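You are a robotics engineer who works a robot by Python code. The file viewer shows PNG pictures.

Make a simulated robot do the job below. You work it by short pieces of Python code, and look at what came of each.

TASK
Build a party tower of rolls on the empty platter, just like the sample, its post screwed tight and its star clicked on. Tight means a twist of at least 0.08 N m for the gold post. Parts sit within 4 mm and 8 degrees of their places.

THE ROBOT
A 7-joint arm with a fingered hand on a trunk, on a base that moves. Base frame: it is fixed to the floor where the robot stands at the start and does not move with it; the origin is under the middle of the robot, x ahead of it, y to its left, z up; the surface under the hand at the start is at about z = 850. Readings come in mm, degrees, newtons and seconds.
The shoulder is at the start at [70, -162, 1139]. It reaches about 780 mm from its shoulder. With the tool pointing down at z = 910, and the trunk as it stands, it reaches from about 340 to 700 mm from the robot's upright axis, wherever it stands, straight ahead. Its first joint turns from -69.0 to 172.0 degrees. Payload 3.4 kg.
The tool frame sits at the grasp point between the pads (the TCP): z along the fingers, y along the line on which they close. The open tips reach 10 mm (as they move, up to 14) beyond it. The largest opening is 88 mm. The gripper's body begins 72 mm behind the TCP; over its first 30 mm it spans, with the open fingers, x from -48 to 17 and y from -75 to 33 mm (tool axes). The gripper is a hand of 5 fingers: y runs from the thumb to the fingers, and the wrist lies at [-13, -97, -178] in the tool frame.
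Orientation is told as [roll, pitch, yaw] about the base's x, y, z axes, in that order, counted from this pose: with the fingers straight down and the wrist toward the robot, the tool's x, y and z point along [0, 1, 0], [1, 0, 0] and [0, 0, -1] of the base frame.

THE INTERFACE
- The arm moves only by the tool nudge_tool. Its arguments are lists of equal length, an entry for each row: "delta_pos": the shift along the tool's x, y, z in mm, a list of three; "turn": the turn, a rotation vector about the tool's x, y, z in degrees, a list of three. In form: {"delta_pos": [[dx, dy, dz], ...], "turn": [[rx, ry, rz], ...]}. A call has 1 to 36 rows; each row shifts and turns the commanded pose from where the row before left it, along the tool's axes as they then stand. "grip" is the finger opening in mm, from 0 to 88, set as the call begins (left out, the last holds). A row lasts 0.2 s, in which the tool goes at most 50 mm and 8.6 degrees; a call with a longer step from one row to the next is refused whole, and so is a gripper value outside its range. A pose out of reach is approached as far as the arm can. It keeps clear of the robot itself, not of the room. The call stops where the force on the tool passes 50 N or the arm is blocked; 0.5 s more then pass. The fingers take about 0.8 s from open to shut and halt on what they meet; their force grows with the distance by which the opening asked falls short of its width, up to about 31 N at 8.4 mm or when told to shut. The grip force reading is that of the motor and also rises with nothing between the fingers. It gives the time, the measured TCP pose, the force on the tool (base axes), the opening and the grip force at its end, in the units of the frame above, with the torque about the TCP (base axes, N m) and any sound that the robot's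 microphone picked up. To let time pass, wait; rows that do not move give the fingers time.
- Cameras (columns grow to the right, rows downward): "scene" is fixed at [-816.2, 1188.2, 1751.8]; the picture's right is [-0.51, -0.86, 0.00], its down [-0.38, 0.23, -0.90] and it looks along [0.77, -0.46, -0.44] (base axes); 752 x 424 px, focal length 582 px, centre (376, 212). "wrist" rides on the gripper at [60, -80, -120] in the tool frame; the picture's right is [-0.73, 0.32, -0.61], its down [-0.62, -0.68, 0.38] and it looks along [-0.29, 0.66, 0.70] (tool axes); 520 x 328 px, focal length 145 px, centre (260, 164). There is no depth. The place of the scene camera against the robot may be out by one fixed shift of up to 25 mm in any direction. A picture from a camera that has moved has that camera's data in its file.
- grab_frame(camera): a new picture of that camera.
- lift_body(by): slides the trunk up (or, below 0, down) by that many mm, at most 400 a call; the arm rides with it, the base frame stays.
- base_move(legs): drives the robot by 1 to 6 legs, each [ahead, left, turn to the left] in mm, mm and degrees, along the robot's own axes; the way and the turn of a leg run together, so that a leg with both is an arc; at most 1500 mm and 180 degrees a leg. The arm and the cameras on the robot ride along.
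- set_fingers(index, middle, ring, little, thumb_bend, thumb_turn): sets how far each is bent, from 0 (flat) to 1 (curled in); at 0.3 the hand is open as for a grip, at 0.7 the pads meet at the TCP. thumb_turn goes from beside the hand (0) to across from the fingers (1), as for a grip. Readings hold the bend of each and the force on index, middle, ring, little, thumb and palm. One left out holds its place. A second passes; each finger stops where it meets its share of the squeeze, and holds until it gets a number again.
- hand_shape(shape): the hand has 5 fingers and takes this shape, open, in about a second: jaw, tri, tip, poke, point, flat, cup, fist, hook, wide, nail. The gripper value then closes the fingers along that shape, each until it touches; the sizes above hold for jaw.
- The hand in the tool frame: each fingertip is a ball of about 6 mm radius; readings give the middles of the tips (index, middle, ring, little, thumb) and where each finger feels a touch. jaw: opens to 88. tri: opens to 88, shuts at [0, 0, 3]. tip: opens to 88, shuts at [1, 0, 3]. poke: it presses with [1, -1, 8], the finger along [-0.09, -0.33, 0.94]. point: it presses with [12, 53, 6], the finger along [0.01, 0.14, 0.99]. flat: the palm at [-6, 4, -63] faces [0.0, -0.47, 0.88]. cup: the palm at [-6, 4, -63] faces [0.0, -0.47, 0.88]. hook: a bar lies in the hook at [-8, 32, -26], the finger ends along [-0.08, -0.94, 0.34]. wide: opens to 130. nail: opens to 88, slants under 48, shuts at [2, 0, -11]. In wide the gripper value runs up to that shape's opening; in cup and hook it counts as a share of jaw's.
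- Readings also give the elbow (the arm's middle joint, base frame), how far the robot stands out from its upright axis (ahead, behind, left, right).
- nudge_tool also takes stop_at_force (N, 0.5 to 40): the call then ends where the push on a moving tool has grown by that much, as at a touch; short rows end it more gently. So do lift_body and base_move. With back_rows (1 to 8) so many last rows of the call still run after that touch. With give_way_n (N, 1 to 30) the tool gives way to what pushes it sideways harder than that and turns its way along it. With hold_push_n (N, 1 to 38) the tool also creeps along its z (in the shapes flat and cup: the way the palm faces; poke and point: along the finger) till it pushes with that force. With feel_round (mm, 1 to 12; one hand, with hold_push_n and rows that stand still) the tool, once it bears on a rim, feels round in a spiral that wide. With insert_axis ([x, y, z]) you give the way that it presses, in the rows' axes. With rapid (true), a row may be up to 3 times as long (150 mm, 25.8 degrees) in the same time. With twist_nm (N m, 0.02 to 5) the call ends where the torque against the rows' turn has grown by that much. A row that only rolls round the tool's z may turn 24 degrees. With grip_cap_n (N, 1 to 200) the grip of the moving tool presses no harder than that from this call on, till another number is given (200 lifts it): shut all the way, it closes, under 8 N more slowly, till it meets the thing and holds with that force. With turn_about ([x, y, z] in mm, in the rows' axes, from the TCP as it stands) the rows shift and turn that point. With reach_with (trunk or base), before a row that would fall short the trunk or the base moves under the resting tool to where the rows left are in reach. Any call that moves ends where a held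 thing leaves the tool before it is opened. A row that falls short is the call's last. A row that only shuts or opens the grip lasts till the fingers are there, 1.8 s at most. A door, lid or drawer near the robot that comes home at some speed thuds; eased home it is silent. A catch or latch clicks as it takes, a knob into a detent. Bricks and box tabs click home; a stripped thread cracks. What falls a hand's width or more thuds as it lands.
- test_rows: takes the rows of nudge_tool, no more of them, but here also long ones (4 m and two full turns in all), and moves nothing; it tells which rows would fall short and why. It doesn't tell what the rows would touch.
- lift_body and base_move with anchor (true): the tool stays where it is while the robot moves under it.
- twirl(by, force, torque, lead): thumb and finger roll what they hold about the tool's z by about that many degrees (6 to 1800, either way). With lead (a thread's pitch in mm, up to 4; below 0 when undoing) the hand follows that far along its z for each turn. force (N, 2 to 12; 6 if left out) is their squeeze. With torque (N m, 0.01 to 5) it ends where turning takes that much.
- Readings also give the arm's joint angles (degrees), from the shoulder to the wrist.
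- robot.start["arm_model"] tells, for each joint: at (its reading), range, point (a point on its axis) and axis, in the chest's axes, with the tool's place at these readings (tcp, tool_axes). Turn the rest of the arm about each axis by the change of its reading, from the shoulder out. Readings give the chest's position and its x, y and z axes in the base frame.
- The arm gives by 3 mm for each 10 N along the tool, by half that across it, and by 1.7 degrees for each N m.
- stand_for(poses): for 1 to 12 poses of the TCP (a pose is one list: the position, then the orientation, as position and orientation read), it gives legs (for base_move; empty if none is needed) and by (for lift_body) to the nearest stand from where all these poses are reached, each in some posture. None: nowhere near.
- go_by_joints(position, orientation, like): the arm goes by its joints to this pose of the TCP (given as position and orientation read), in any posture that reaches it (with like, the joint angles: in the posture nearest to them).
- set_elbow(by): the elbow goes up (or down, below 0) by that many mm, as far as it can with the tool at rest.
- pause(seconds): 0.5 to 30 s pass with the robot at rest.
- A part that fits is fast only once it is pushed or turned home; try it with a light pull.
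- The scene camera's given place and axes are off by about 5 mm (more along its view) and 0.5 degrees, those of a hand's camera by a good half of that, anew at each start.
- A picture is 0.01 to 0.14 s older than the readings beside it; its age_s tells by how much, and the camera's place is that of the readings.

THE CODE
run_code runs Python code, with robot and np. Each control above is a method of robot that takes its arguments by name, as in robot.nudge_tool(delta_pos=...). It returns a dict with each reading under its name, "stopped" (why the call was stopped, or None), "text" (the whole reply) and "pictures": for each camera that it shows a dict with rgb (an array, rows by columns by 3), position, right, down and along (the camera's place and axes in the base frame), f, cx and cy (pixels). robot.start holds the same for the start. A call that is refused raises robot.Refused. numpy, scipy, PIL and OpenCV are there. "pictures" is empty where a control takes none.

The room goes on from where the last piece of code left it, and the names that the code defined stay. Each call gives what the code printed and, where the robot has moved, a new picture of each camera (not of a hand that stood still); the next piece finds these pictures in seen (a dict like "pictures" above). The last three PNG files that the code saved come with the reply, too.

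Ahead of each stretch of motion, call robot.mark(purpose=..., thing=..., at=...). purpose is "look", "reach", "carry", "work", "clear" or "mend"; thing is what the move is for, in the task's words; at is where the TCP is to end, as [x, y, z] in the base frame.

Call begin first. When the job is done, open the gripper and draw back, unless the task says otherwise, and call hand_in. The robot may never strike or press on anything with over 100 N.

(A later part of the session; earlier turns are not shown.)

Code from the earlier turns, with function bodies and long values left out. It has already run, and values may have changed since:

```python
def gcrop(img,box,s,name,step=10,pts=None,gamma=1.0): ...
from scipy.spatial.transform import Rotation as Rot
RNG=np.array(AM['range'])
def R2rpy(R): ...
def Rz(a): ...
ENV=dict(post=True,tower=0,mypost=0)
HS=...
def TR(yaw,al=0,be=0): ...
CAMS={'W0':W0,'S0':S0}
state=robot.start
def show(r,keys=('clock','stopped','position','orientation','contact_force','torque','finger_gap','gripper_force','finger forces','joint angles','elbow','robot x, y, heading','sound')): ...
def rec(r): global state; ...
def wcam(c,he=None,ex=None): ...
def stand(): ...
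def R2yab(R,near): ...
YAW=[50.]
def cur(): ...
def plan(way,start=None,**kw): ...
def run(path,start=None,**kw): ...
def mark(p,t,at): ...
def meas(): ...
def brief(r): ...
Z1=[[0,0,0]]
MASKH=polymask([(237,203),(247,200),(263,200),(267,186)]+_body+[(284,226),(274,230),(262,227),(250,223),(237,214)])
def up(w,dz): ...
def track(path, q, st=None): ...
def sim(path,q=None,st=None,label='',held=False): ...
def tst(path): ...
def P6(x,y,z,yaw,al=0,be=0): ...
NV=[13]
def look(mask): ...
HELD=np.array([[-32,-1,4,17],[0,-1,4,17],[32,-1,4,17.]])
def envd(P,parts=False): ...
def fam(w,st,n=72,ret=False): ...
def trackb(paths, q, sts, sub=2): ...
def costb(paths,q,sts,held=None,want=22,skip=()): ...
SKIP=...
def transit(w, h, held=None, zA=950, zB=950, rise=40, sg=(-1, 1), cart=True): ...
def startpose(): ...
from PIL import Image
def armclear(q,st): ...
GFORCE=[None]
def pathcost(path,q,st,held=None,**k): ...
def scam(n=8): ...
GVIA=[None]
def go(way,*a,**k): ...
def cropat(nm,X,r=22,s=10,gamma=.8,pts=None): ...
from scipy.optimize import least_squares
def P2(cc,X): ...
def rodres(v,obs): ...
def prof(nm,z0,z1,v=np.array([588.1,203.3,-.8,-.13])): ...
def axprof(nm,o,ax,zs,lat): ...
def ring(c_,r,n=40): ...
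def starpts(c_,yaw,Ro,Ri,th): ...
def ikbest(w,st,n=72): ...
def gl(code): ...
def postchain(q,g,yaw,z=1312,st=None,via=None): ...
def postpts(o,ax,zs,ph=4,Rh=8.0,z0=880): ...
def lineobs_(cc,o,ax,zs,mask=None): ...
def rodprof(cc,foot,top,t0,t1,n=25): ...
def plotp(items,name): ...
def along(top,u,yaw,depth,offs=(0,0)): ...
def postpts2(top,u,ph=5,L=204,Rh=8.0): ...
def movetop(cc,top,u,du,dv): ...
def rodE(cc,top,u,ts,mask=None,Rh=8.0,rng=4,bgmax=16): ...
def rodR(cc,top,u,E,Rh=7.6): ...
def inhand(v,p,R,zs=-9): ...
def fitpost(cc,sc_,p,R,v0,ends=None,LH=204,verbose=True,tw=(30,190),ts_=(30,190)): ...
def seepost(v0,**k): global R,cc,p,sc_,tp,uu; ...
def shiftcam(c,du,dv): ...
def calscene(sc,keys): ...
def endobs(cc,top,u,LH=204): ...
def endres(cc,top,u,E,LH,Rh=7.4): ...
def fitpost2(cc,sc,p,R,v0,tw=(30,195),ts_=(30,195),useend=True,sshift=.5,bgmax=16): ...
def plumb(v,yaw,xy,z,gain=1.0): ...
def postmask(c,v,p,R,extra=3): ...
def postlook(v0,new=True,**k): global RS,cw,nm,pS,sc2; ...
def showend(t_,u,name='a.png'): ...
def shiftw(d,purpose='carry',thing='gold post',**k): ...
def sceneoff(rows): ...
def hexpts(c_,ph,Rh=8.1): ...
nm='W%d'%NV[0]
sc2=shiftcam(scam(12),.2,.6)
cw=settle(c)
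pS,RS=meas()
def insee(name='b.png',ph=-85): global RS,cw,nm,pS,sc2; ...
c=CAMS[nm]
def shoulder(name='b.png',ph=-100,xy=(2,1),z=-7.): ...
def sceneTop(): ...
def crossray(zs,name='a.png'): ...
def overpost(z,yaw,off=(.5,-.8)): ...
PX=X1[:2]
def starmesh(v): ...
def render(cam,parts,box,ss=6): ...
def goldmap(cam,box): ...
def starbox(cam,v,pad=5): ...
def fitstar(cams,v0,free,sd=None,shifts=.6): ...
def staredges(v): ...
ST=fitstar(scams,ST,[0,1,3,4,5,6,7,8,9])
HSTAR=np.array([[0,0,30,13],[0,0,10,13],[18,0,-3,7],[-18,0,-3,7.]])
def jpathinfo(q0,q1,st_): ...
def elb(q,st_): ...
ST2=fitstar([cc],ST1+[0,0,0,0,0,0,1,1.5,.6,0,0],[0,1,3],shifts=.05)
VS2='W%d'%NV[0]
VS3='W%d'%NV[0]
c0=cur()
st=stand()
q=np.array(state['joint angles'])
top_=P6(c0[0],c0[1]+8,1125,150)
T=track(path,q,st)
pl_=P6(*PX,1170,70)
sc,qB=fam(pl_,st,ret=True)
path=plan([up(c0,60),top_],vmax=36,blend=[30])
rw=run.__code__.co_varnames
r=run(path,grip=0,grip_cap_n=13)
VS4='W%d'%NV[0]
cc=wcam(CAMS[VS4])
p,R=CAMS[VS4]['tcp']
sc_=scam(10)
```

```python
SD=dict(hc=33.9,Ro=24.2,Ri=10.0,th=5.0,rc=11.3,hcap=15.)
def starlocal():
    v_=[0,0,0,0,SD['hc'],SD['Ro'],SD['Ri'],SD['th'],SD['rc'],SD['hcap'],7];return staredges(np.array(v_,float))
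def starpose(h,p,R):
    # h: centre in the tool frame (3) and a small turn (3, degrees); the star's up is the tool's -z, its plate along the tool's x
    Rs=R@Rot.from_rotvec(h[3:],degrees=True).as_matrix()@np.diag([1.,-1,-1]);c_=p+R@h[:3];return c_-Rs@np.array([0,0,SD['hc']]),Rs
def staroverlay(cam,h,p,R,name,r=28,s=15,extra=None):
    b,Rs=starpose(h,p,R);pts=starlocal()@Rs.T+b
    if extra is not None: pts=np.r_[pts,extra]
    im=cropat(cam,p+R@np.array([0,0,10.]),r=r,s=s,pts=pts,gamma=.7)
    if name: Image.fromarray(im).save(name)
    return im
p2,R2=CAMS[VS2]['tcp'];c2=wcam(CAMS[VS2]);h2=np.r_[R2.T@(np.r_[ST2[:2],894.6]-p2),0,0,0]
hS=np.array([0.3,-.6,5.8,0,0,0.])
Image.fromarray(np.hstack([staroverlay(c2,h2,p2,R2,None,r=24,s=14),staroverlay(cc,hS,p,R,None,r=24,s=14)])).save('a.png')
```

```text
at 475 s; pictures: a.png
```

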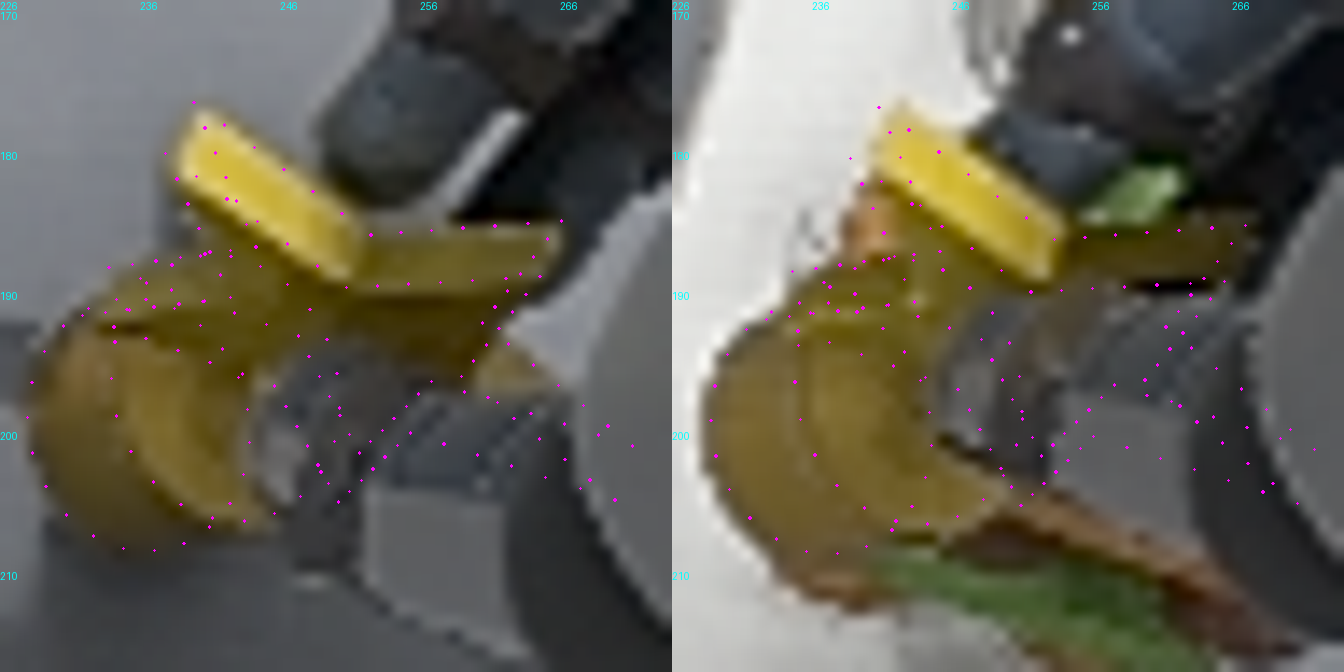

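```python
def Pl(h,pl): 
    b,Rs=starpose(h,p2,R2);return P2(c2,np.array(pl)@Rs.T+b)
a_=np.radians
def pv(ang,r,side): return [r*np.cos(a_(ang)),side*2.5,SD['hc']+r*np.sin(a_(ang))]
FEAT=[pv(18,24.2,-1),pv(18,24.2,1),pv(54,10,-1),pv(54,10,1),pv(90,24.2,-1),pv(90,24.2,1),[9.5,6,0],[9.5,6,15],[-1,11.3,15]]
print(Pl(h2,FEAT).round(1))
def fith(D,W):
    s=least_squares(lambda h:np.r_[((Pl(h,FEAT)-Pl(h2,FEAT)-np.array(D))*np.array(W)).ravel(),(h-hS)/[1.5,.7,1.5,4,4,4]],hS);return s.x,s.fun
D=[[1.6,-.5],[1.6,.35],[2.1,0],[1.7,.1],[1.6,-.9],[1.4,0],[0,.4],[.7,1],[0,.6]];W=[[3,3],[3,3],[3,3],[3,3],[1,2],[1,2],[4,1],[2,.7],[.7,3]]
hF,fun=fith(D,W);print(h2.round(2),hF.round(2),fun.round(1))
b,Rs=starpose(hF,p,R);print('mouth in tool',(R.T@(b-p)).round(1),'axis',np.degrees(R.T@Rs[:,2]).round(1))
Image.fromarray(np.hstack([staroverlay(cc,hF,p,R,None,r=24,s=14),np.array(Image.fromarray(cropat(shiftcam(sc_,-.2,0),p-[0,0,12],r=16,s=21,pts=starlocal()@Rs.T+b)))])).save('a.png')
```

```text
[[239.4 176.8]
 [237.3 180.5]
 [252.  186.3]
 [250.3 190. ]
 [265.6 185.3]
 [264.1 189.3]
 [227.5 199.5]
 [233.5 196.7]
 [238.6 205.7]]
[ 1.35 -0.94  5.82  0.    0.    0.  ] [ 0.51 -0.83  4.67  2.47  1.57 -0.84] [ 0.1  1.5  0.7 -1.1 -1.8 -0.1 -0.  -0.4  0.4  1.1  0.9 -0.7  0.3  0.3 -0.  -0.4  0.6 -0.3  0.1 -0.3 -0.8  0.6  0.4 -0.2]
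mouth in tool [ 1.4 -2.3 38.5] axis [ -1.6   2.5 -57.2]
at 475 s; pictures: a.png
```

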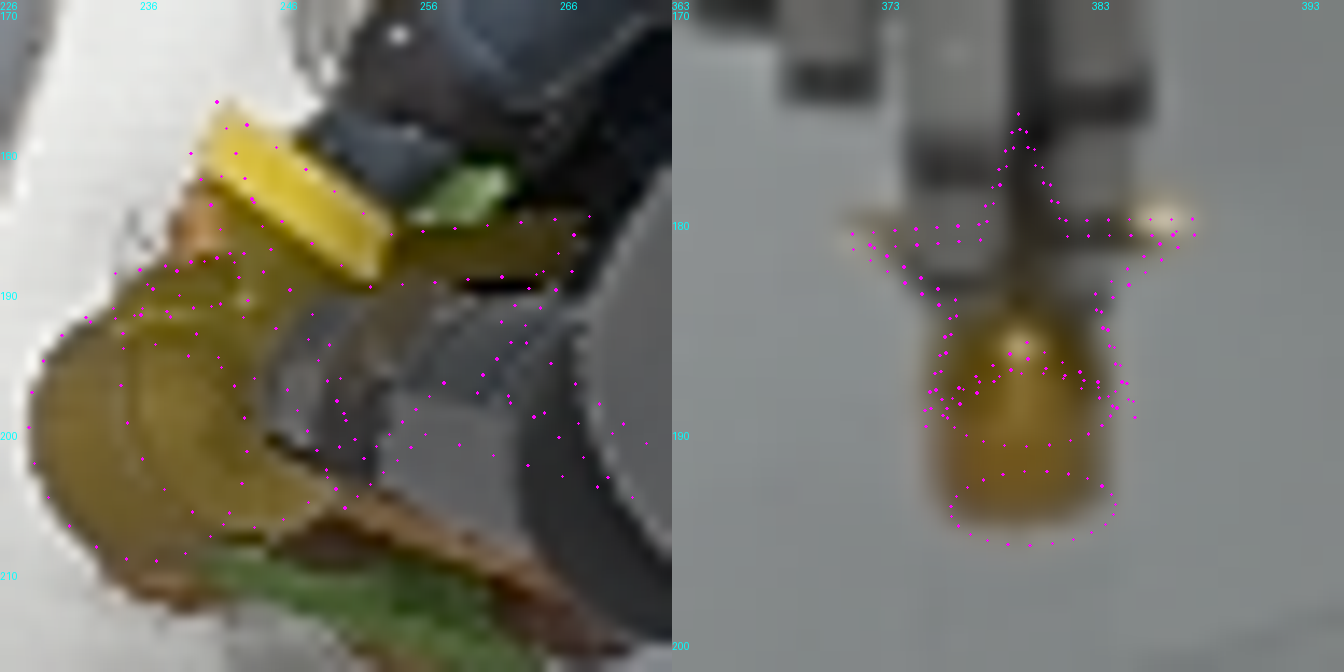

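```python
hF[4]=1.2
def startcp(h,xy,zmouth,dirn=164.):
    R_=Rz(dirn)@np.diag([1.,-1,-1])@Rot.from_rotvec(h[3:],degrees=True).as_matrix().T;c_=np.r_[xy,zmouth+SD['hc']];return np.r_[c_-R_@h[:3],R2yab(R_,74)],R_
wS,R_=startcp(hF,PX,1122);print(wS,R2rpy(R_),PX)
sc,qB=fam(wS,stand(),ret=True);print(sc,qB.round(0));jpathinfo(np.array(state['joint angles']),qB,stand())
mark('carry','star',wS[:3])
r=rec(robot.go_by_joints(position=[float(x) for x in wS[:3]],orientation=[float(x) for x in R2rpy(R_)],like=[float(x) for x in qB]));YAW[0]=wS[3];show(r);print(r['fingertips'],r.get('touch'))
look(MASKH);nm='W%d'%NV[0];c=CAMS[nm]
gcrop(c['rgb'],(205,165,280,230),13,'a.png',gamma=.7)
```

```text
[ 430.55761574  546.46946583 1160.61478921   73.13130573   -2.47997493   -1.18140826] [-1.18251549 -2.47944743 73.1824698 ] [429.9835053  545.98812446]
24.65937541310673 [ 110.    3. -113.  119.   52.  -52.   88.]
[ 481.  392. 1125.] tilt 0 {'tower': 88} 154
[ 441.  432. 1155.] tilt 12 {'tower': 66, 'mypost': 88} 166
[ 410.  469. 1186.] tilt 22 {'tower': 77, 'mypost': 73} 166
[ 389.  503. 1215.] tilt 30 {'mypost': 85} 166
[ 379.  534. 1236.] tilt 35 {} 168
[ 377.  560. 1246.] tilt 37 {} 170
[ 382.  581. 1244.] tilt 36 {} 174
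[ 391.  592. 1231.] tilt 31 {} 180
[ 403.  591. 1210.] tilt 24 {'mypost': 81} 186
[ 417.  576. 1184.] tilt 14 {'tower': 69, 'mypost': 45} 194
[ 430.  546. 1161.] tilt 3 {'tower': 44, 'mypost': 13} 203
Traceback (most recent call last):
  File "code217", line 8, in <module>
    r=rec(robot.go_by_joints(position=[float(x) for x in wS[:3]],orientation=[float(x) for x in R2rpy(R_)],like=[float(x) for x in qB]));YAW[0]=wS[3];show(r);print(r['fingertips'],r.get('touch'))
          ~~~~~~~~~~~~~~~~~~^^^^^^^^^^^^^^^^^^^^^^^^^^^^^^^^^^^^^^^^^^^^^^^^^^^^^^^^^^^^^^^^^^^^^^^^^^^^^^^^^^^^^^^^^^^^^^^^^^^^^^^^^^^
Refused: it found no way there; nothing moved
at 475 s; pictures: scene, wrist
```

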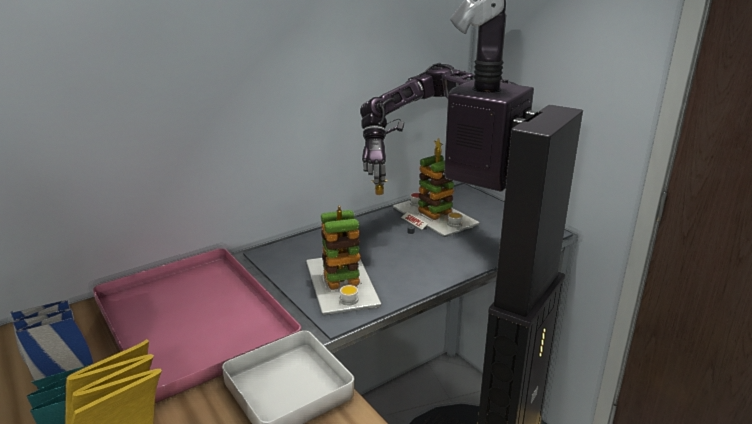

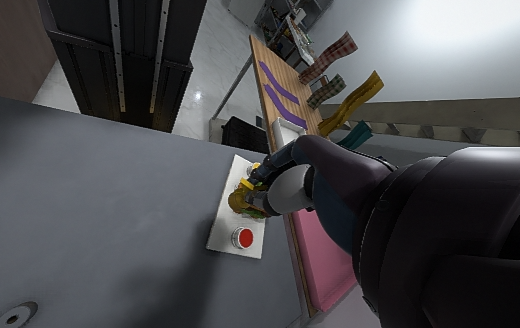

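```python
done=False
for dz in(45,):
    wH=up(wS,dz);sc,qB=fam(wH,stand(),ret=True);print(sc,qB.round(0))
    try:
        mark('carry','star',wH[:3])
        r=rec(robot.go_by_joints(position=[float(x) for x in wH[:3]],orientation=[float(x) for x in R2rpy(R_)],like=[float(x) for x in qB]));YAW[0]=wS[3];show(r);print(r['fingertips'],r.get('touch'));done=True;break
    except robot.Refused as e: print(dz,e)
if not done:
    way,bl=transit(wS,32,held=HSTAR,zA=1125,zB=1165,rise=5)
    print(np.array(way).round(0),bl);path=plan(way,vmax=36,blend=bl);sim(path);print(tst(path))
```

```text
24.637279305314635 [ 120.    3. -112.  119.   62.  -48.   86.]
45 it found no way there; nothing moved
jvias IndexError('too many indices for array: array is 1-dimensional, but 2 were indexed')
Traceback (most recent call last):
  File "code218", line 10, in <module>
    way,bl=transit(wS,32,held=HSTAR,zA=1125,zB=1165,rise=5)
           ~~~~~~~^^^^^^^^^^^^^^^^^^^^^^^^^^^^^^^^^^^^^^^^^
RuntimeError: no good path [(40, 16, 'joint'), (41, 16, 'joint'), (49, 23, 'cart'), (56, 30, 'cart'), (64, 34, 'cart')]
at 475 s; pictures: scene, wrist
```

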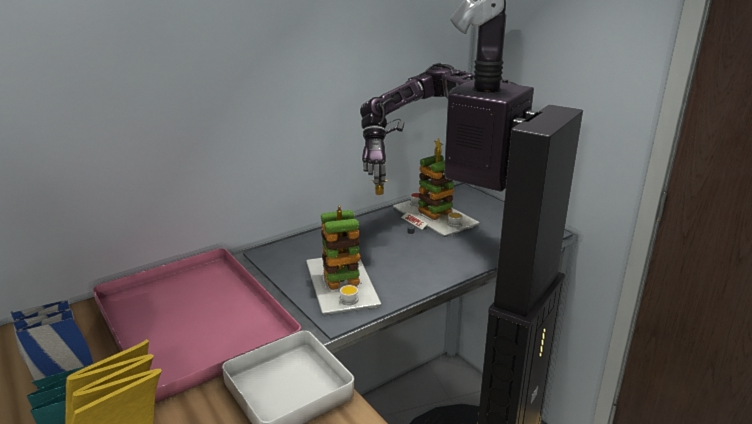

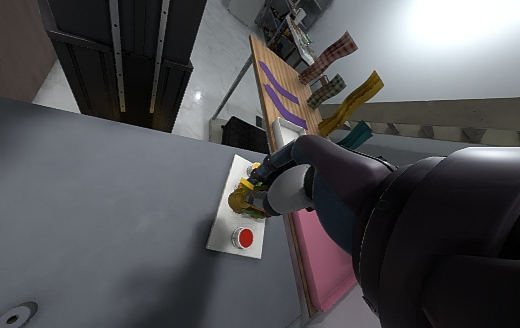

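```python
q=np.array(state['joint angles']);st=stand();c0=cur()
from scipy.interpolate import CubicSpline
def spl(a,V,b,M=22):
    K=np.vstack([a,V,b]);return CubicSpline(np.linspace(0,1,len(K)),K,bc_type='natural')(np.linspace(0,1,M+1)[1:])
P_=np.array([spl(c0,[(c0+wS)/2],wS)]*3)
o_=trackb(P_,np.array([q]*3),np.array([st]*3));print(type(o_),[np.shape(x) for x in o_] if isinstance(o_,tuple) else np.shape(o_))
o2=costb(P_,np.array([q]*3),np.array([st]*3),HSTAR);print([np.shape(x) for x in o2],o2[0],o2[1])
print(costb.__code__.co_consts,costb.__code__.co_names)
```

```text
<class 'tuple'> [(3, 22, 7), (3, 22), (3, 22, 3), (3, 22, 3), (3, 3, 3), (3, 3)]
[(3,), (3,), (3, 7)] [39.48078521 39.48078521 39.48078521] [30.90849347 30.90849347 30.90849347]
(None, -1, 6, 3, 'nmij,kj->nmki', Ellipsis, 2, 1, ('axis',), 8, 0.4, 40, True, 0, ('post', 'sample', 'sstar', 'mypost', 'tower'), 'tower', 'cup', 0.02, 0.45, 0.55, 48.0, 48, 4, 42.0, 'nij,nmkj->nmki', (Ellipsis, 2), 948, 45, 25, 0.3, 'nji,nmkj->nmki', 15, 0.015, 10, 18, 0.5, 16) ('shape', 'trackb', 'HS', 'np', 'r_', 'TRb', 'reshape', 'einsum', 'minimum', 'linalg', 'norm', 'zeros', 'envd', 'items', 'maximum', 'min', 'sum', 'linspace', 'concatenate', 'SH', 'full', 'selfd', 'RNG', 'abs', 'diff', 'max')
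at 475 s; pictures: none, as the robot has not moved
```

```python
import inspect
print(RNG); print(state['joint angles'], stand(), meas()[0], cur())
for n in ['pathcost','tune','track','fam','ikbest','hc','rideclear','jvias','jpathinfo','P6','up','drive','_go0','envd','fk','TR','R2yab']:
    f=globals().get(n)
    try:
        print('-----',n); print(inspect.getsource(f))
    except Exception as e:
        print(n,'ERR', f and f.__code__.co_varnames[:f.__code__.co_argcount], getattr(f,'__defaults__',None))
print(ENV,SKIP,GFORCE,GVIA,HELD, HSTAR)
from PIL import Image
Image.fromarray(robot.grab_frame(camera='scene')['pictures']['scene']['rgb']).resize((1504,848),Image.LANCZOS).save('a.png')
```

```text
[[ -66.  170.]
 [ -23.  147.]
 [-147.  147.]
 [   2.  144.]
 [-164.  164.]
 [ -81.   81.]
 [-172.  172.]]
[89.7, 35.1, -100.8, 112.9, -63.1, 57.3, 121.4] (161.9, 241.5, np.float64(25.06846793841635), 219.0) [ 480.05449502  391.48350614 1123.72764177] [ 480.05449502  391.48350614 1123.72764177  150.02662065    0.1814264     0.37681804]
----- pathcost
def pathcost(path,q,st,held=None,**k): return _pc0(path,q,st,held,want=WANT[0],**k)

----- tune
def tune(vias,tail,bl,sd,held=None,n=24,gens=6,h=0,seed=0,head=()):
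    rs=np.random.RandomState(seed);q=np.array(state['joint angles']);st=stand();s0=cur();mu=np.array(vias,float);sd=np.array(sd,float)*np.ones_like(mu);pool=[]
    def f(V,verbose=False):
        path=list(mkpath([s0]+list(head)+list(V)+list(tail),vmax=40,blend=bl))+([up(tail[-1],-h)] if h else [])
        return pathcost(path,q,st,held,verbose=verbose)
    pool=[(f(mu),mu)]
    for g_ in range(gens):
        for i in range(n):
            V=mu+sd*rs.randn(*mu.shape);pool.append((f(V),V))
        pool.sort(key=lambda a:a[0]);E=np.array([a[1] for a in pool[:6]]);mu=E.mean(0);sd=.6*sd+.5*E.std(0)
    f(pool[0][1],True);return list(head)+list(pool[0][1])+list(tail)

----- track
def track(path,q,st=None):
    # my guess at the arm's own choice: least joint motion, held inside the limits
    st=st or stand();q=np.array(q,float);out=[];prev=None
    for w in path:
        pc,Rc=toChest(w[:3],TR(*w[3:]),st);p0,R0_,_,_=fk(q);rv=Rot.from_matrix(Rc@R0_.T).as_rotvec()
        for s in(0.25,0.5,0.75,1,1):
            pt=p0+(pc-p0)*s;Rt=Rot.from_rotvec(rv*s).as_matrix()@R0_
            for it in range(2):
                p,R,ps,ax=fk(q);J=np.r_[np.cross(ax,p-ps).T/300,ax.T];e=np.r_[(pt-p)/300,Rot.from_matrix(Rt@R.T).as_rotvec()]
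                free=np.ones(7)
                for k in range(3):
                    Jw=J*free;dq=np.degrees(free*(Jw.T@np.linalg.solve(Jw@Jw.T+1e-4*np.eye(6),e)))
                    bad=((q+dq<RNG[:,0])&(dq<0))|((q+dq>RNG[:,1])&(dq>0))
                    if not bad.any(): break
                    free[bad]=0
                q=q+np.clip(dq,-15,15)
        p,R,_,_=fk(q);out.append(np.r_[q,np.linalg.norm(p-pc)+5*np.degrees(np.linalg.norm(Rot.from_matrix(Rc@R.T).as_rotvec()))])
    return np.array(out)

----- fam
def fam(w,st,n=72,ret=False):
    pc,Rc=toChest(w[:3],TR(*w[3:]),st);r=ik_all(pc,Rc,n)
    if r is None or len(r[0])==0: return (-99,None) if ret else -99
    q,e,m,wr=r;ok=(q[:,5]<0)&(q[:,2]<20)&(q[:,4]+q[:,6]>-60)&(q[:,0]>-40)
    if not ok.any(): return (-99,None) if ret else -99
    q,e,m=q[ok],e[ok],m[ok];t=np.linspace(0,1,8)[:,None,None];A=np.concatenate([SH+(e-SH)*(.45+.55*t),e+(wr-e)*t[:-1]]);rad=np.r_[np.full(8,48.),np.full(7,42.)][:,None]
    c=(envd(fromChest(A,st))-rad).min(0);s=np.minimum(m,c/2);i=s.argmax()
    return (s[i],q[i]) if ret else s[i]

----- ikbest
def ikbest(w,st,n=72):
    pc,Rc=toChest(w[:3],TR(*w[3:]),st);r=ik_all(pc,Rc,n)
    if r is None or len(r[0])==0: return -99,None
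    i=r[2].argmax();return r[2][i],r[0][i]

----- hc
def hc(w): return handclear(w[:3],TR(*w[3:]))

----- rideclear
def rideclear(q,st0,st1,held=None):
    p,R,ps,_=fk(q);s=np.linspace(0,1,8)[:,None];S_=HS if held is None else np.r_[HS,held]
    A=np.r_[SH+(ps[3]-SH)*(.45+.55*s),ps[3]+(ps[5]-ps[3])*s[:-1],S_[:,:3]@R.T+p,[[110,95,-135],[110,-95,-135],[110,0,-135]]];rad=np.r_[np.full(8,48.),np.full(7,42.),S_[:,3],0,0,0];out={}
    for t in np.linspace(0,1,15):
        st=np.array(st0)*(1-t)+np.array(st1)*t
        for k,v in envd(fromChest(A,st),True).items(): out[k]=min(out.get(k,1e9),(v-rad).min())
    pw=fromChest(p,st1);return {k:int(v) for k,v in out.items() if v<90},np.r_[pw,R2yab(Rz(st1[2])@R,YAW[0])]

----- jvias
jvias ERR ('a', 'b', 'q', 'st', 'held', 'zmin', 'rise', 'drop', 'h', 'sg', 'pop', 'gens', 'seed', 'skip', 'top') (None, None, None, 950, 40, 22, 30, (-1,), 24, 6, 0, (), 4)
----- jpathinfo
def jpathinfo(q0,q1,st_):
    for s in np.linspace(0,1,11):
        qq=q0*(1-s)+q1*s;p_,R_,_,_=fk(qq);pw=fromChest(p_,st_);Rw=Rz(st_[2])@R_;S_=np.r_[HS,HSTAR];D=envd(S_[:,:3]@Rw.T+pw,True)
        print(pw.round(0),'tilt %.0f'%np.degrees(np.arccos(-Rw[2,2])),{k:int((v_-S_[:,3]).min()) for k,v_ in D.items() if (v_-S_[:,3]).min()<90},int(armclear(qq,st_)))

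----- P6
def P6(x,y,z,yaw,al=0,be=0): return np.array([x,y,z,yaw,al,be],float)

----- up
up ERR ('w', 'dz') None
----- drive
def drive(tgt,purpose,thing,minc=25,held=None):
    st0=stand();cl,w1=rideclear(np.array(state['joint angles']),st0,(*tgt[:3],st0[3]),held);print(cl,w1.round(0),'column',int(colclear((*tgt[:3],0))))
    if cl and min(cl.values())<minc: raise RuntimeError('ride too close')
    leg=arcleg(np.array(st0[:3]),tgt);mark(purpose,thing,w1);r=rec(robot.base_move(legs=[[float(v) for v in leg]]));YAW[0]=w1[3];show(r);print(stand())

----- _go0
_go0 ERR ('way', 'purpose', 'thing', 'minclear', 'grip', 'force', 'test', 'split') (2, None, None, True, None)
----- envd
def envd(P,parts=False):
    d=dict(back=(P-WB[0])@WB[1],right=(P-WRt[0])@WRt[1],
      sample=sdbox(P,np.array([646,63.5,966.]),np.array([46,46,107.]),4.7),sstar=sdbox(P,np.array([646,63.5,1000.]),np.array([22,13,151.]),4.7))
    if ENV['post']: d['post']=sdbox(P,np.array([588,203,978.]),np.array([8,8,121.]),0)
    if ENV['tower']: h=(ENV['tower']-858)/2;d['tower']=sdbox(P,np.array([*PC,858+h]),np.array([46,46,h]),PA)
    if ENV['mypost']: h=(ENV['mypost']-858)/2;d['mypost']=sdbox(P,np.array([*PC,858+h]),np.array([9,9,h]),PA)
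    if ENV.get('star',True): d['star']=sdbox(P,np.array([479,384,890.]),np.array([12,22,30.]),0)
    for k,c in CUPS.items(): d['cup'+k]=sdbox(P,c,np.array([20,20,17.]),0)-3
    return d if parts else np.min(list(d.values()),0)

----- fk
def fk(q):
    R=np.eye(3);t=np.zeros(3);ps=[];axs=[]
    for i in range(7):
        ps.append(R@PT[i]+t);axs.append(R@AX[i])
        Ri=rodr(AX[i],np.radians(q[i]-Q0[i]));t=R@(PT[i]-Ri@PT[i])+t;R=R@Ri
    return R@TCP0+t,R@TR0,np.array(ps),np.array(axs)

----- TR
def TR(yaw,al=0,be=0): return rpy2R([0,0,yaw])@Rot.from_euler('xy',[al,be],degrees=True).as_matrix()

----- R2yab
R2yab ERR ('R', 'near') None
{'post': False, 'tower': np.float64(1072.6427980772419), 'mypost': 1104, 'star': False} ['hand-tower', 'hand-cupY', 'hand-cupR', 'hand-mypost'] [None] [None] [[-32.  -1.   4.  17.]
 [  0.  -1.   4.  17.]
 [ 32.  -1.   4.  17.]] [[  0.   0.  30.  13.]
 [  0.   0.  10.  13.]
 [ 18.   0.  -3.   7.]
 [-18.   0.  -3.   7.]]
at 475 s; pictures: a.png
```

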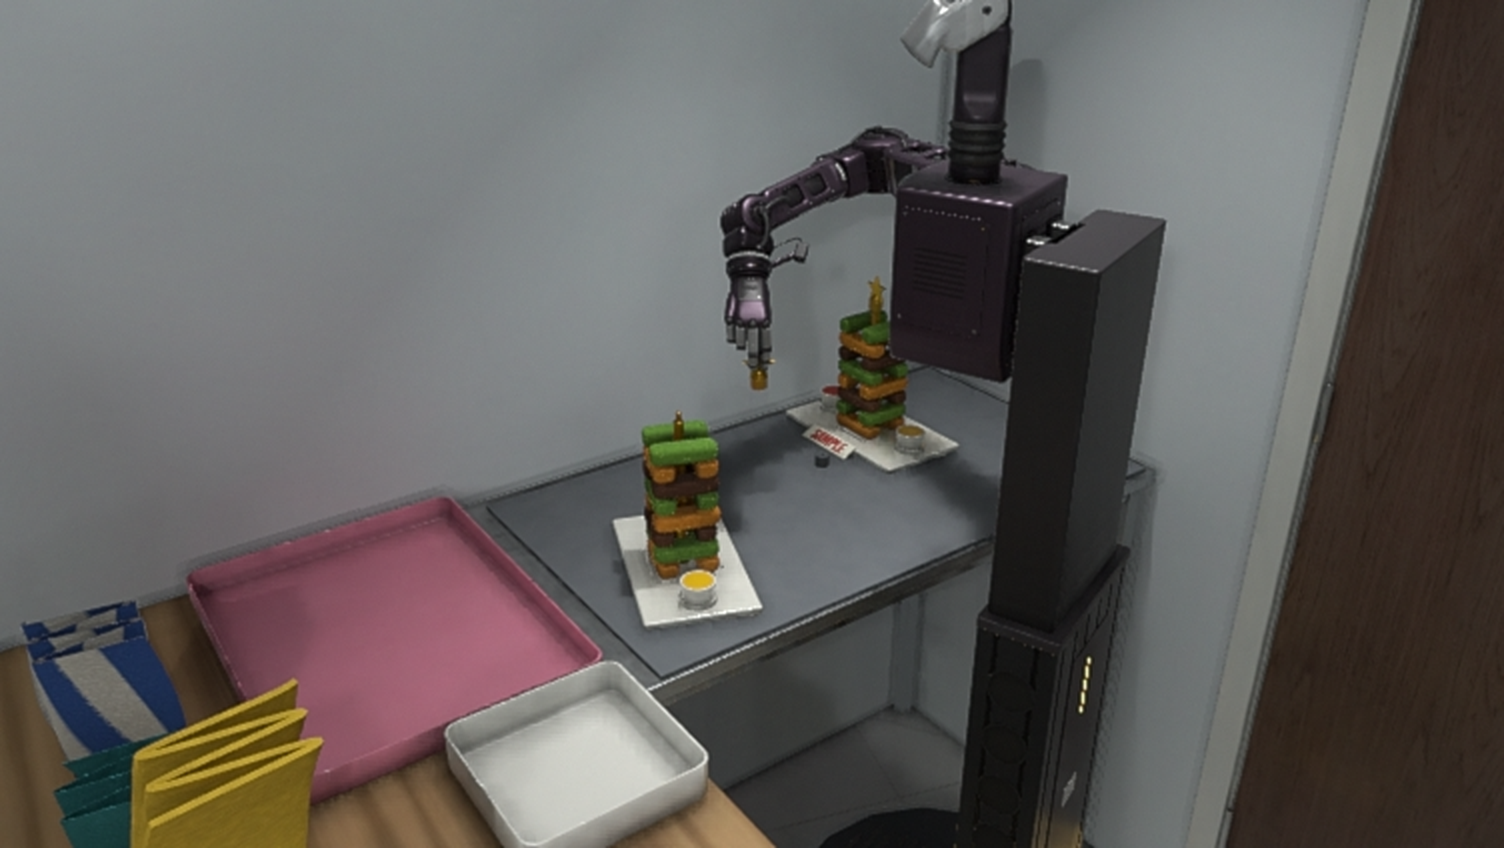

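```python
q=np.array(state['joint angles']);st=stand();s0=cur()
np.set_printoptions(linewidth=200,suppress=True,precision=1)
for tr in (219,308):
  for yw in (73.1,253.1):
    st_=(*st[:3],tr);a=s0+np.array([0,0,tr-st[3],0,0,0]);b=np.array(wS,float);b[3]=yw
    V=(a+b)/2;V[2]=max(V[2],1175)
    P=spl(a,[V],b,12)
    print(tr,yw);print(track(P,q,st_))
```

```text
219 73.1
[[  91.5   34.5 -101.2  114.6  -65.1   53.   130.1    0. ]
 [  93.8   33.6 -101.9  116.3  -67.9   48.9  139.6    0. ]
 [  96.4   32.4 -103.   117.9  -71.7   44.8  150.2    0. ]
 [  99.3   30.7 -104.6  119.4  -76.8   41.   162.2    0. ]
 [ 113.1   24.4 -119.2  120.7  -74.6   25.7  171.3    0. ]
 [ 128.1   12.1 -135.3  121.8  -59.4    6.2  170.1    0. ]
 [ 134.4    3.5 -140.9  122.6  -49.8   -3.6  171.8    0. ]
 [ 138.3   -3.6 -143.4  123.   -39.   -10.1  171.8    0. ]
 [ 141.    -9.8 -144.2  123.   -28.5  -14.5  171.9    0. ]
 [ 143.   -15.4 -143.9  122.4  -18.   -17.5  171.9    0. ]
 [ 144.8  -20.7 -143.1  121.2   -7.5  -19.3  171.9    0. ]
 [ 144.9  -22.  -142.6  120.1   -0.5  -19.7  171.9   19.3]]
219 253.1
[[  89.7   30.6  -98.7  108.7  -59.2   63.1  114.2    0. ]
 [  90.    25.8  -96.8  104.1  -56.    69.1  107.4    0. ]
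 [  90.3   20.9  -95.3   99.2  -53.6   75.2  100.9    0. ]
 [  92.4   15.7  -96.5   94.1  -50.2   79.7   93.2    0. ]
 [  99.7    9.3 -105.2   88.8  -41.2   79.9   80.9    0. ]
 [ 107.5    1.3 -116.    83.3  -30.2   80.1   66.2    0. ]
 [ 117.1  -10.5 -131.5   77.5  -13.6   80.7   46.6    0. ]
 [ 122.6  -17.1 -141.1   77.3   -4.3   80.7   31.3   25.2]
 [ 119.1  -17.1 -131.9   77.4  -16.2   80.7   35.2   38.7]
 [ 118.3  -17.1 -129.6   78.7  -21.5   80.7   31.3   60.1]
 [ 117.3  -17.1 -126.9   80.2  -27.6   80.7   28.    81.6]
 [ 116.4  -17.1 -124.7   81.6  -33.4   80.7   24.1  102.5]]
308 73.1
[[  89.8   34.2 -102.3  114.   -66.7   51.8  129.4    0. ]
 [  90.4   33.1 -104.1  115.2  -71.3   46.5  138.5    0. ]
 [  91.3   31.5 -106.3  116.3  -77.3   41.3  149.4    0. ]
 [  92.4   29.5 -108.7  117.5  -85.4   36.7  162.5    0. ]
 [  66.7   29.4  -79.6  118.4 -103.8   60.5  171.9    0. ]
 [  46.    20.8  -57.3  118.6 -117.2   79.8  171.     6.4]
 [  40.6   18.   -53.9  117.  -123.7   79.8  171.    30.4]
 [  34.4   14.3  -50.3  115.9 -131.7   79.8  171.    51.5]
 [  27.4    9.4  -46.9  115.4 -141.7   79.8  171.    68.1]
 [  19.8    2.9  -44.   115.1 -154.1   79.8  171.    78.3]
 [  16.4   -1.8  -41.3  113.2 -159.8   79.8  171.    84.3]
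 [  16.    -4.3  -38.3  110.7 -159.8   79.8  171.   101.9]]
308 253.1
[[  88.1   30.3  -99.7  108.1  -60.7   62.   113.3    0. ]
 [  86.9   25.4  -98.9  103.   -58.8   67.   105.6    0. ]
 [  85.9   20.3  -98.4   97.7  -57.6   72.2   98.2    0. ]
 [  85.1   15.2  -98.1   92.2  -56.8   77.4   90.9    0. ]
 [  87.1    9.4 -101.9   86.6  -53.5   80.    81.8    0. ]
 [  92.     2.4 -110.2   80.7  -46.2   80.1   70.2    0. ]
 [  97.    -5.8 -120.    74.5  -37.2   80.3   57.2    0. ]
 [ 102.7  -16.2 -132.8   68.1  -24.3   80.6   41.8    0. ]
 [ 105.2  -22.8 -139.5   65.7  -19.    80.7   31.6   11.9]
 [ 104.1  -22.8 -135.6   67.2  -26.5   80.7   29.5   33.8]
 [ 103.1  -22.8 -132.6   68.9  -33.3   80.7   26.7   55.7]
 [ 102.4  -22.8 -130.3   70.7  -39.7   80.7   23.3   77. ]]
at 475 s; pictures: none, as the robot has not moved
```

```python
import time
def cem(tr,b,M=20,nv=3,pop=160,gens=22,seed=0,init=None,base=None):
    rs=np.random.RandomState(seed);st_=np.array([*(base if base is not None else st[:3]),tr],float);a=s0+np.array([0,0,tr-st[3],0,0,0])
    mu=np.array([a+(b-a)*(i+1)/(nv+1) for i in range(nv)]) if init is None else np.array(init,float)
    if init is None: mu[:,2]=np.maximum(mu[:,2],1172);mu[:,4]=[-20,-25,-12][:nv]
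    sd=np.ones_like(mu)*np.array([30,30,12,12,12,12.]);best=(1e9,)
    for g_ in range(gens):
        Vs=mu+sd*rs.randn(pop,*mu.shape);Vs[0]=mu
        if len(best)>1: Vs[1]=best[2]
        Ps=np.array([np.vstack([spl(a,V,b,M),up(b,-15),up(b,-30)]) for V in Vs])
        c,pen,qe=costb(Ps,np.tile(q,(pop,1)),np.tile(st_,(pop,1)),HSTAR)
        zm=np.maximum(0,1165-Ps[:,:M-2,2])*(np.linalg.norm(Ps[:,:M-2,:2]-np.array(PX),axis=-1)<90)
        c=c+zm.sum(1)*2+np.maximum(0,b[2]-Ps[:,M-2:M,2]).sum(1)*3
        o=np.argsort(c)
        if c[o[0]]<best[0]: best=(c[o[0]],pen[o[0]],Vs[o[0]].copy(),qe[o[0]].copy())
        E=Vs[o[:pop//8]];mu=E.mean(0);sd=.5*sd+.55*E.std(0)
    return best
b=np.array(wS,float)
t=time.time()
RES={}
for tr in (219,308):
    for seed in (0,1):
        r=cem(tr,b,seed=seed);RES[tr,seed]=r;print(tr,seed,round(r[0],1),round(r[1],1),r[3].round(0));print(r[2].round(0));print(time.time()-t)
```

```text
219 0 24.7 13.6 [ 127.  -13. -133.  118.   35.  -33.  123.]
[[ 461.  470. 1169.  115.  -38.    2.]
 [ 451.  492. 1173.  103.  -39.    1.]
 [ 443.  512. 1171.   88.  -31.    1.]]
6.985126495361328
219 1 24.6 13.6 [ 127.  -13. -133.  118.   35.  -33.  123.]
[[ 464.  470. 1166.  112.  -37.   -4.]
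 [ 452.  488. 1168.  103.  -37.   -5.]
 [ 447.  516. 1172.   86.  -28.   -6.]]
13.807806968688965
308 0 24.0 13.6 [ 106.  -12. -136.  112.   26.  -43.  119.]
[[ 463.  460. 1190.  111.  -33.    3.]
 [ 456.  477. 1184.  100.  -31.   -0.]
 [ 445.  504. 1178.   86.  -22.   -3.]]
20.77363395690918
308 1 23.9 13.6 [ 106.  -12. -136.  112.   26.  -43.  119.]
[[ 462.  462. 1188.  114.  -32.   -0.]
 [ 457.  476. 1183.  104.  -31.   -2.]
 [ 444.  508. 1176.   87.  -22.   -4.]]
27.431112051010132
at 475 s; pictures: none, as the robot has not moved
```

```python
V=RES[219,0][2].copy();V[:,5]=[1,1,0]
b=np.array(wS,float)
P=spl(s0,V,b,22)
T=track(np.vstack([P,up(b,-15),up(b,-30)]),q,st)
for w,t_ in zip(np.vstack([P,up(b,-15),up(b,-30)]),T):
    Rw=TR(*w[3:]);S_=np.r_[HS,HSTAR];D=envd(S_[:,:3]@Rw.T+w[:3],True)
    print(w.round(0),t_.round(0),int(armclear(t_[:7],st)),{k:int((v_-S_[:,3]).min()) for k,v_ in D.items() if (v_-S_[:,3]).min()<60})
print(tst(list(P)))
```

```text
[ 476.  408. 1134.  143.   -9.    1.] [ 86.  37. -98. 112. -59.  52. 122.   0.] 138 {}
[ 472.  425. 1143.  135.  -17.    1.] [ 82.  40. -95. 113. -56.  45. 123.   0.] 123 {'tower': 59}
[ 469.  440. 1152.  129.  -25.    1.] [ 78.  42. -93. 114. -54.  37. 123.   0.] 110 {'tower': 52}
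[ 465.  454. 1160.  123.  -31.    1.] [ 75.  43. -91. 117. -54.  28. 124.   0.] 98 {'tower': 53}
[ 462.  465. 1166.  117.  -36.    1.] [ 73.  44. -91. 119. -55.  20. 126.   0.] 91 {'tower': 57, 'mypost': 55}
[ 460.  474. 1171.  113.  -40.    1.] [ 73.  43. -93. 121. -57.  12. 128.   0.] 90 {'mypost': 50}
[ 457.  481. 1173.  110.  -41.    1.] [ 76.  43. -99. 123. -59.   4. 131.   0.] 99 {'mypost': 47}
[ 455.  485. 1174.  108.  -42.    1.] [  82.   41. -106.  124.  -58.   -4.  132.    0.] 118 {'mypost': 45}
[ 454.  488. 1174.  106.  -41.    1.] [  88.   39. -113.  126.  -55.  -11.  132.    0.] 137 {'mypost': 43}
[ 452.  490. 1174.  105.  -40.    1.] [  92.   37. -118.  127.  -50.  -16.  130.    0.] 153 {'mypost': 41}
[ 451.  492. 1173.  103.  -39.    1.] [  96.   34. -122.  128.  -45.  -21.  128.    0.] 169 {'mypost': 39}
[ 449.  495. 1173.  100.  -38.    1.] [  99.   32. -126.  130.  -41.  -26.  126.    0.] 169 {'mypost': 37}
[ 448.  497. 1172.   98.  -37.    1.] [ 101.   29. -128.  131.  -36.  -31.  124.    0.] 169 {'mypost': 36}
[ 447.  501. 1172.   95.  -36.    1.] [ 103.   26. -129.  133.  -31.  -36.  123.    0.] 170 {'mypost': 34}
[ 445.  505. 1172.   92.  -34.    0.] [ 105.   23. -130.  134.  -25.  -41.  121.    0.] 171 {'mypost': 32}
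[ 444.  509. 1171.   89.  -32.    0.] [ 107.   19. -131.  135.  -19.  -46.  121.    0.] 175 {'tower': 59, 'mypost': 30}
[ 442.  514. 1170.   86.  -29.   -0.] [ 110.   15. -131.  135.  -11.  -49.  121.    0.] 181 {'tower': 58, 'mypost': 27}
[ 440.  520. 1169.   83.  -25.   -0.] [ 114.   11. -130.  134.   -2.  -50.  121.    0.] 192 {'tower': 55, 'mypost': 24}
[ 438.  526. 1167.   81.  -20.   -1.] [ 118.    6. -129.  132.    7.  -48.  122.    0.] 207 {'tower': 53, 'mypost': 21}
[ 435.  533. 1165.   78.  -14.   -1.] [ 122.    1. -129.  129.   18.  -44.  122.    0.] 226 {'tower': 50, 'mypost': 18}
[ 433.  540. 1163.   76.   -9.   -1.] [ 127.   -5. -129.  125.   29.  -38.  122.    0.] 242 {'tower': 47, 'mypost': 16}
[ 431.  546. 1161.   73.   -2.   -1.] [ 132.  -11. -131.  119.   41.  -30.  119.    0.] 241 {'tower': 45, 'mypost': 13}
[ 431.  546. 1146.   73.   -2.   -1.] [ 129.  -11. -132.  119.   39.  -32.  120.    0.] 228 {'tower': 30, 'mypost': -1}
[ 431.  546. 1131.   73.   -2.   -1.] [ 126.  -12. -132.  118.   36.  -34.  121.    0.] 214 {'tower': 15, 'mypost': -16}
every row is in reach
at 475 s; pictures: scene, wrist
```

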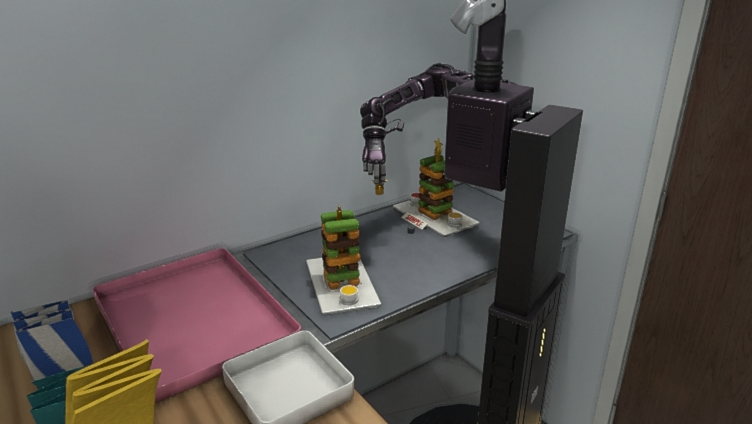

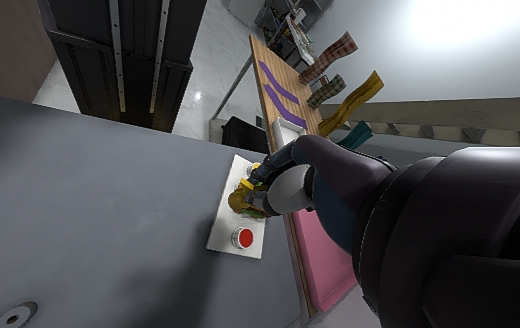

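```python
Pf=np.vstack([s0,spl(s0,V,b,200)])
Rs=[TR(*w[3:]) for w in Pf]
ds=[max(np.linalg.norm(Pf[i+1,:3]-Pf[i,:3])/22,np.degrees(np.linalg.norm(Rot.from_matrix(Rs[i].T@Rs[i+1]).as_rotvec()))/6.5) for i in range(200)]
S=np.r_[0,np.cumsum(ds)];n=int(np.ceil(S[-1]))+2;print(S[-1],n)
# ease in and out
wgt=np.ones(n);wgt[0]=.55;wgt[-1]=.35;wgt[-2]=.7;u=np.cumsum(wgt)/wgt.sum()*S[-1]
Pr=np.array([[np.interp(x,S,Pf[:,k]) for k in range(6)] for x in u])
print(tst(list(Pr)))
mark('carry','star',b[:3])
r=run(list(Pr))
print(state['joint angles'],meas()[0],cur())
```

```text
17.797095157903602 20
every row is in reach
[120.6, -1.8, -120.9, 119.7, 50.8, -42.3, 98.9] [ 432.8  544.6 1160.8] [ 432.8  544.6 1160.8   72.9   -2.7   -1.1]
at 480 s; pictures: scene, wrist
```

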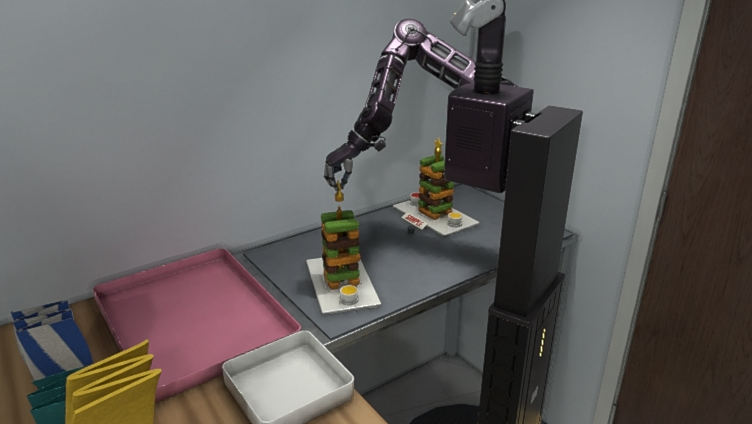

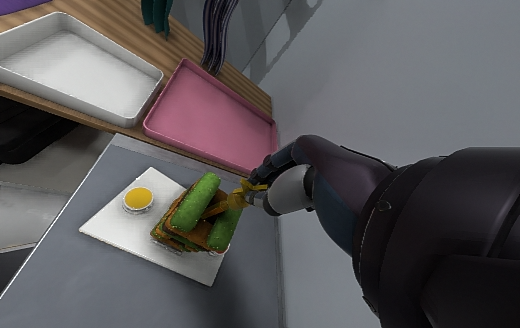

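```python
print(SD,hF)
insee()
staroverlay(cw,hF,pS,RS,'b.png')
```

```text
{'hc': 33.9, 'Ro': 24.2, 'Ri': 10.0, 'th': 5.0, 'rc': 11.3, 'hcap': 15.0} [ 0.5 -0.8  4.7  2.5  1.2 -0.8]
view offset [-0.1 -0.4  0.1 -0.1  0.   0. ] (0.12, [55, 19], [18, 64, 7, 81, 125])
W135 [ 432.1  545.7 1160.4]
at 480 s; pictures: b.png
```

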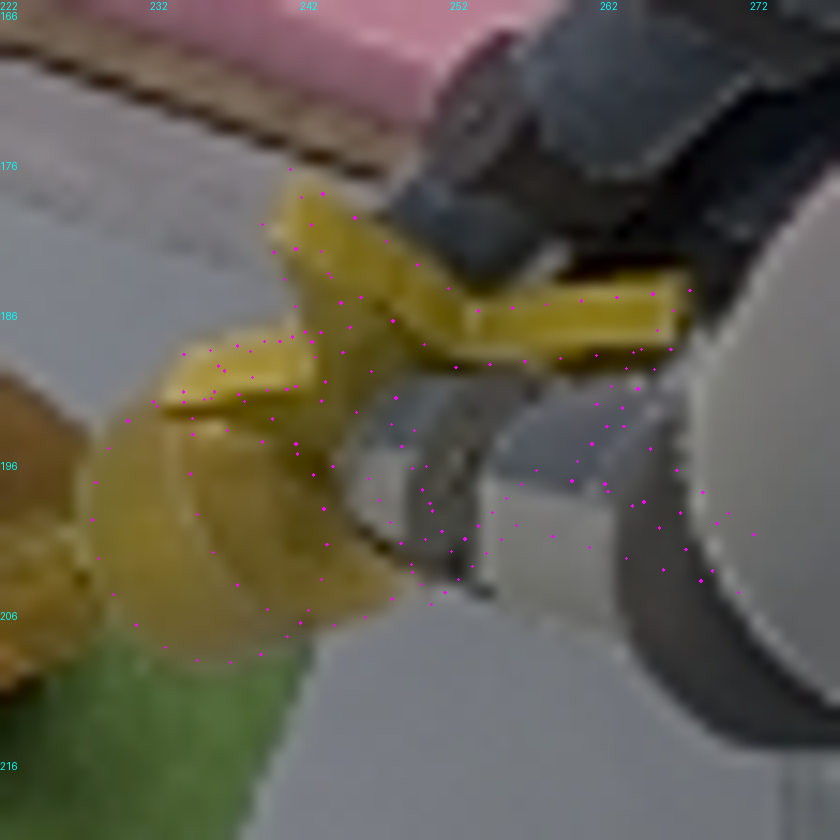

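```python
bS,RsS=starpose(hF,pS,RS);print('mouth',bS,'axis',RsS[:,2]*100,'plate dir',np.degrees(np.arctan2(RsS[1,0],RsS[0,0])))
pegpts=np.r_[ring([*PX,1104],3.5,14),ring([*PX,1091.8],3.5,14),ring([*PX,1091.8],7,20),ring([*PX,1075],7,20)]
stp=starlocal()@RsS.T+bS
A=cropat(cw,[*PX,1105],r=24,s=16,pts=np.r_[pegpts,stp],gamma=.7);A0=cropat(cw,[*PX,1105],r=24,s=16,gamma=.7)
Image.fromarray(np.hstack([A0,A])).save('a.png')
A=cropat(sc2,[*PX,1120],r=24,s=16,pts=np.r_[pegpts,stp],gamma=.7);A0=cropat(sc2,[*PX,1120],r=24,s=16,gamma=.7)
Image.fromarray(np.hstack([A0,A])).save('b.png')
```

```text
mouth [ 431.5  545.4 1121.8] axis [  0.   -0.5 100. ] plate dir 163.7362230590548
at 480 s; pictures: a.png, b.png
```

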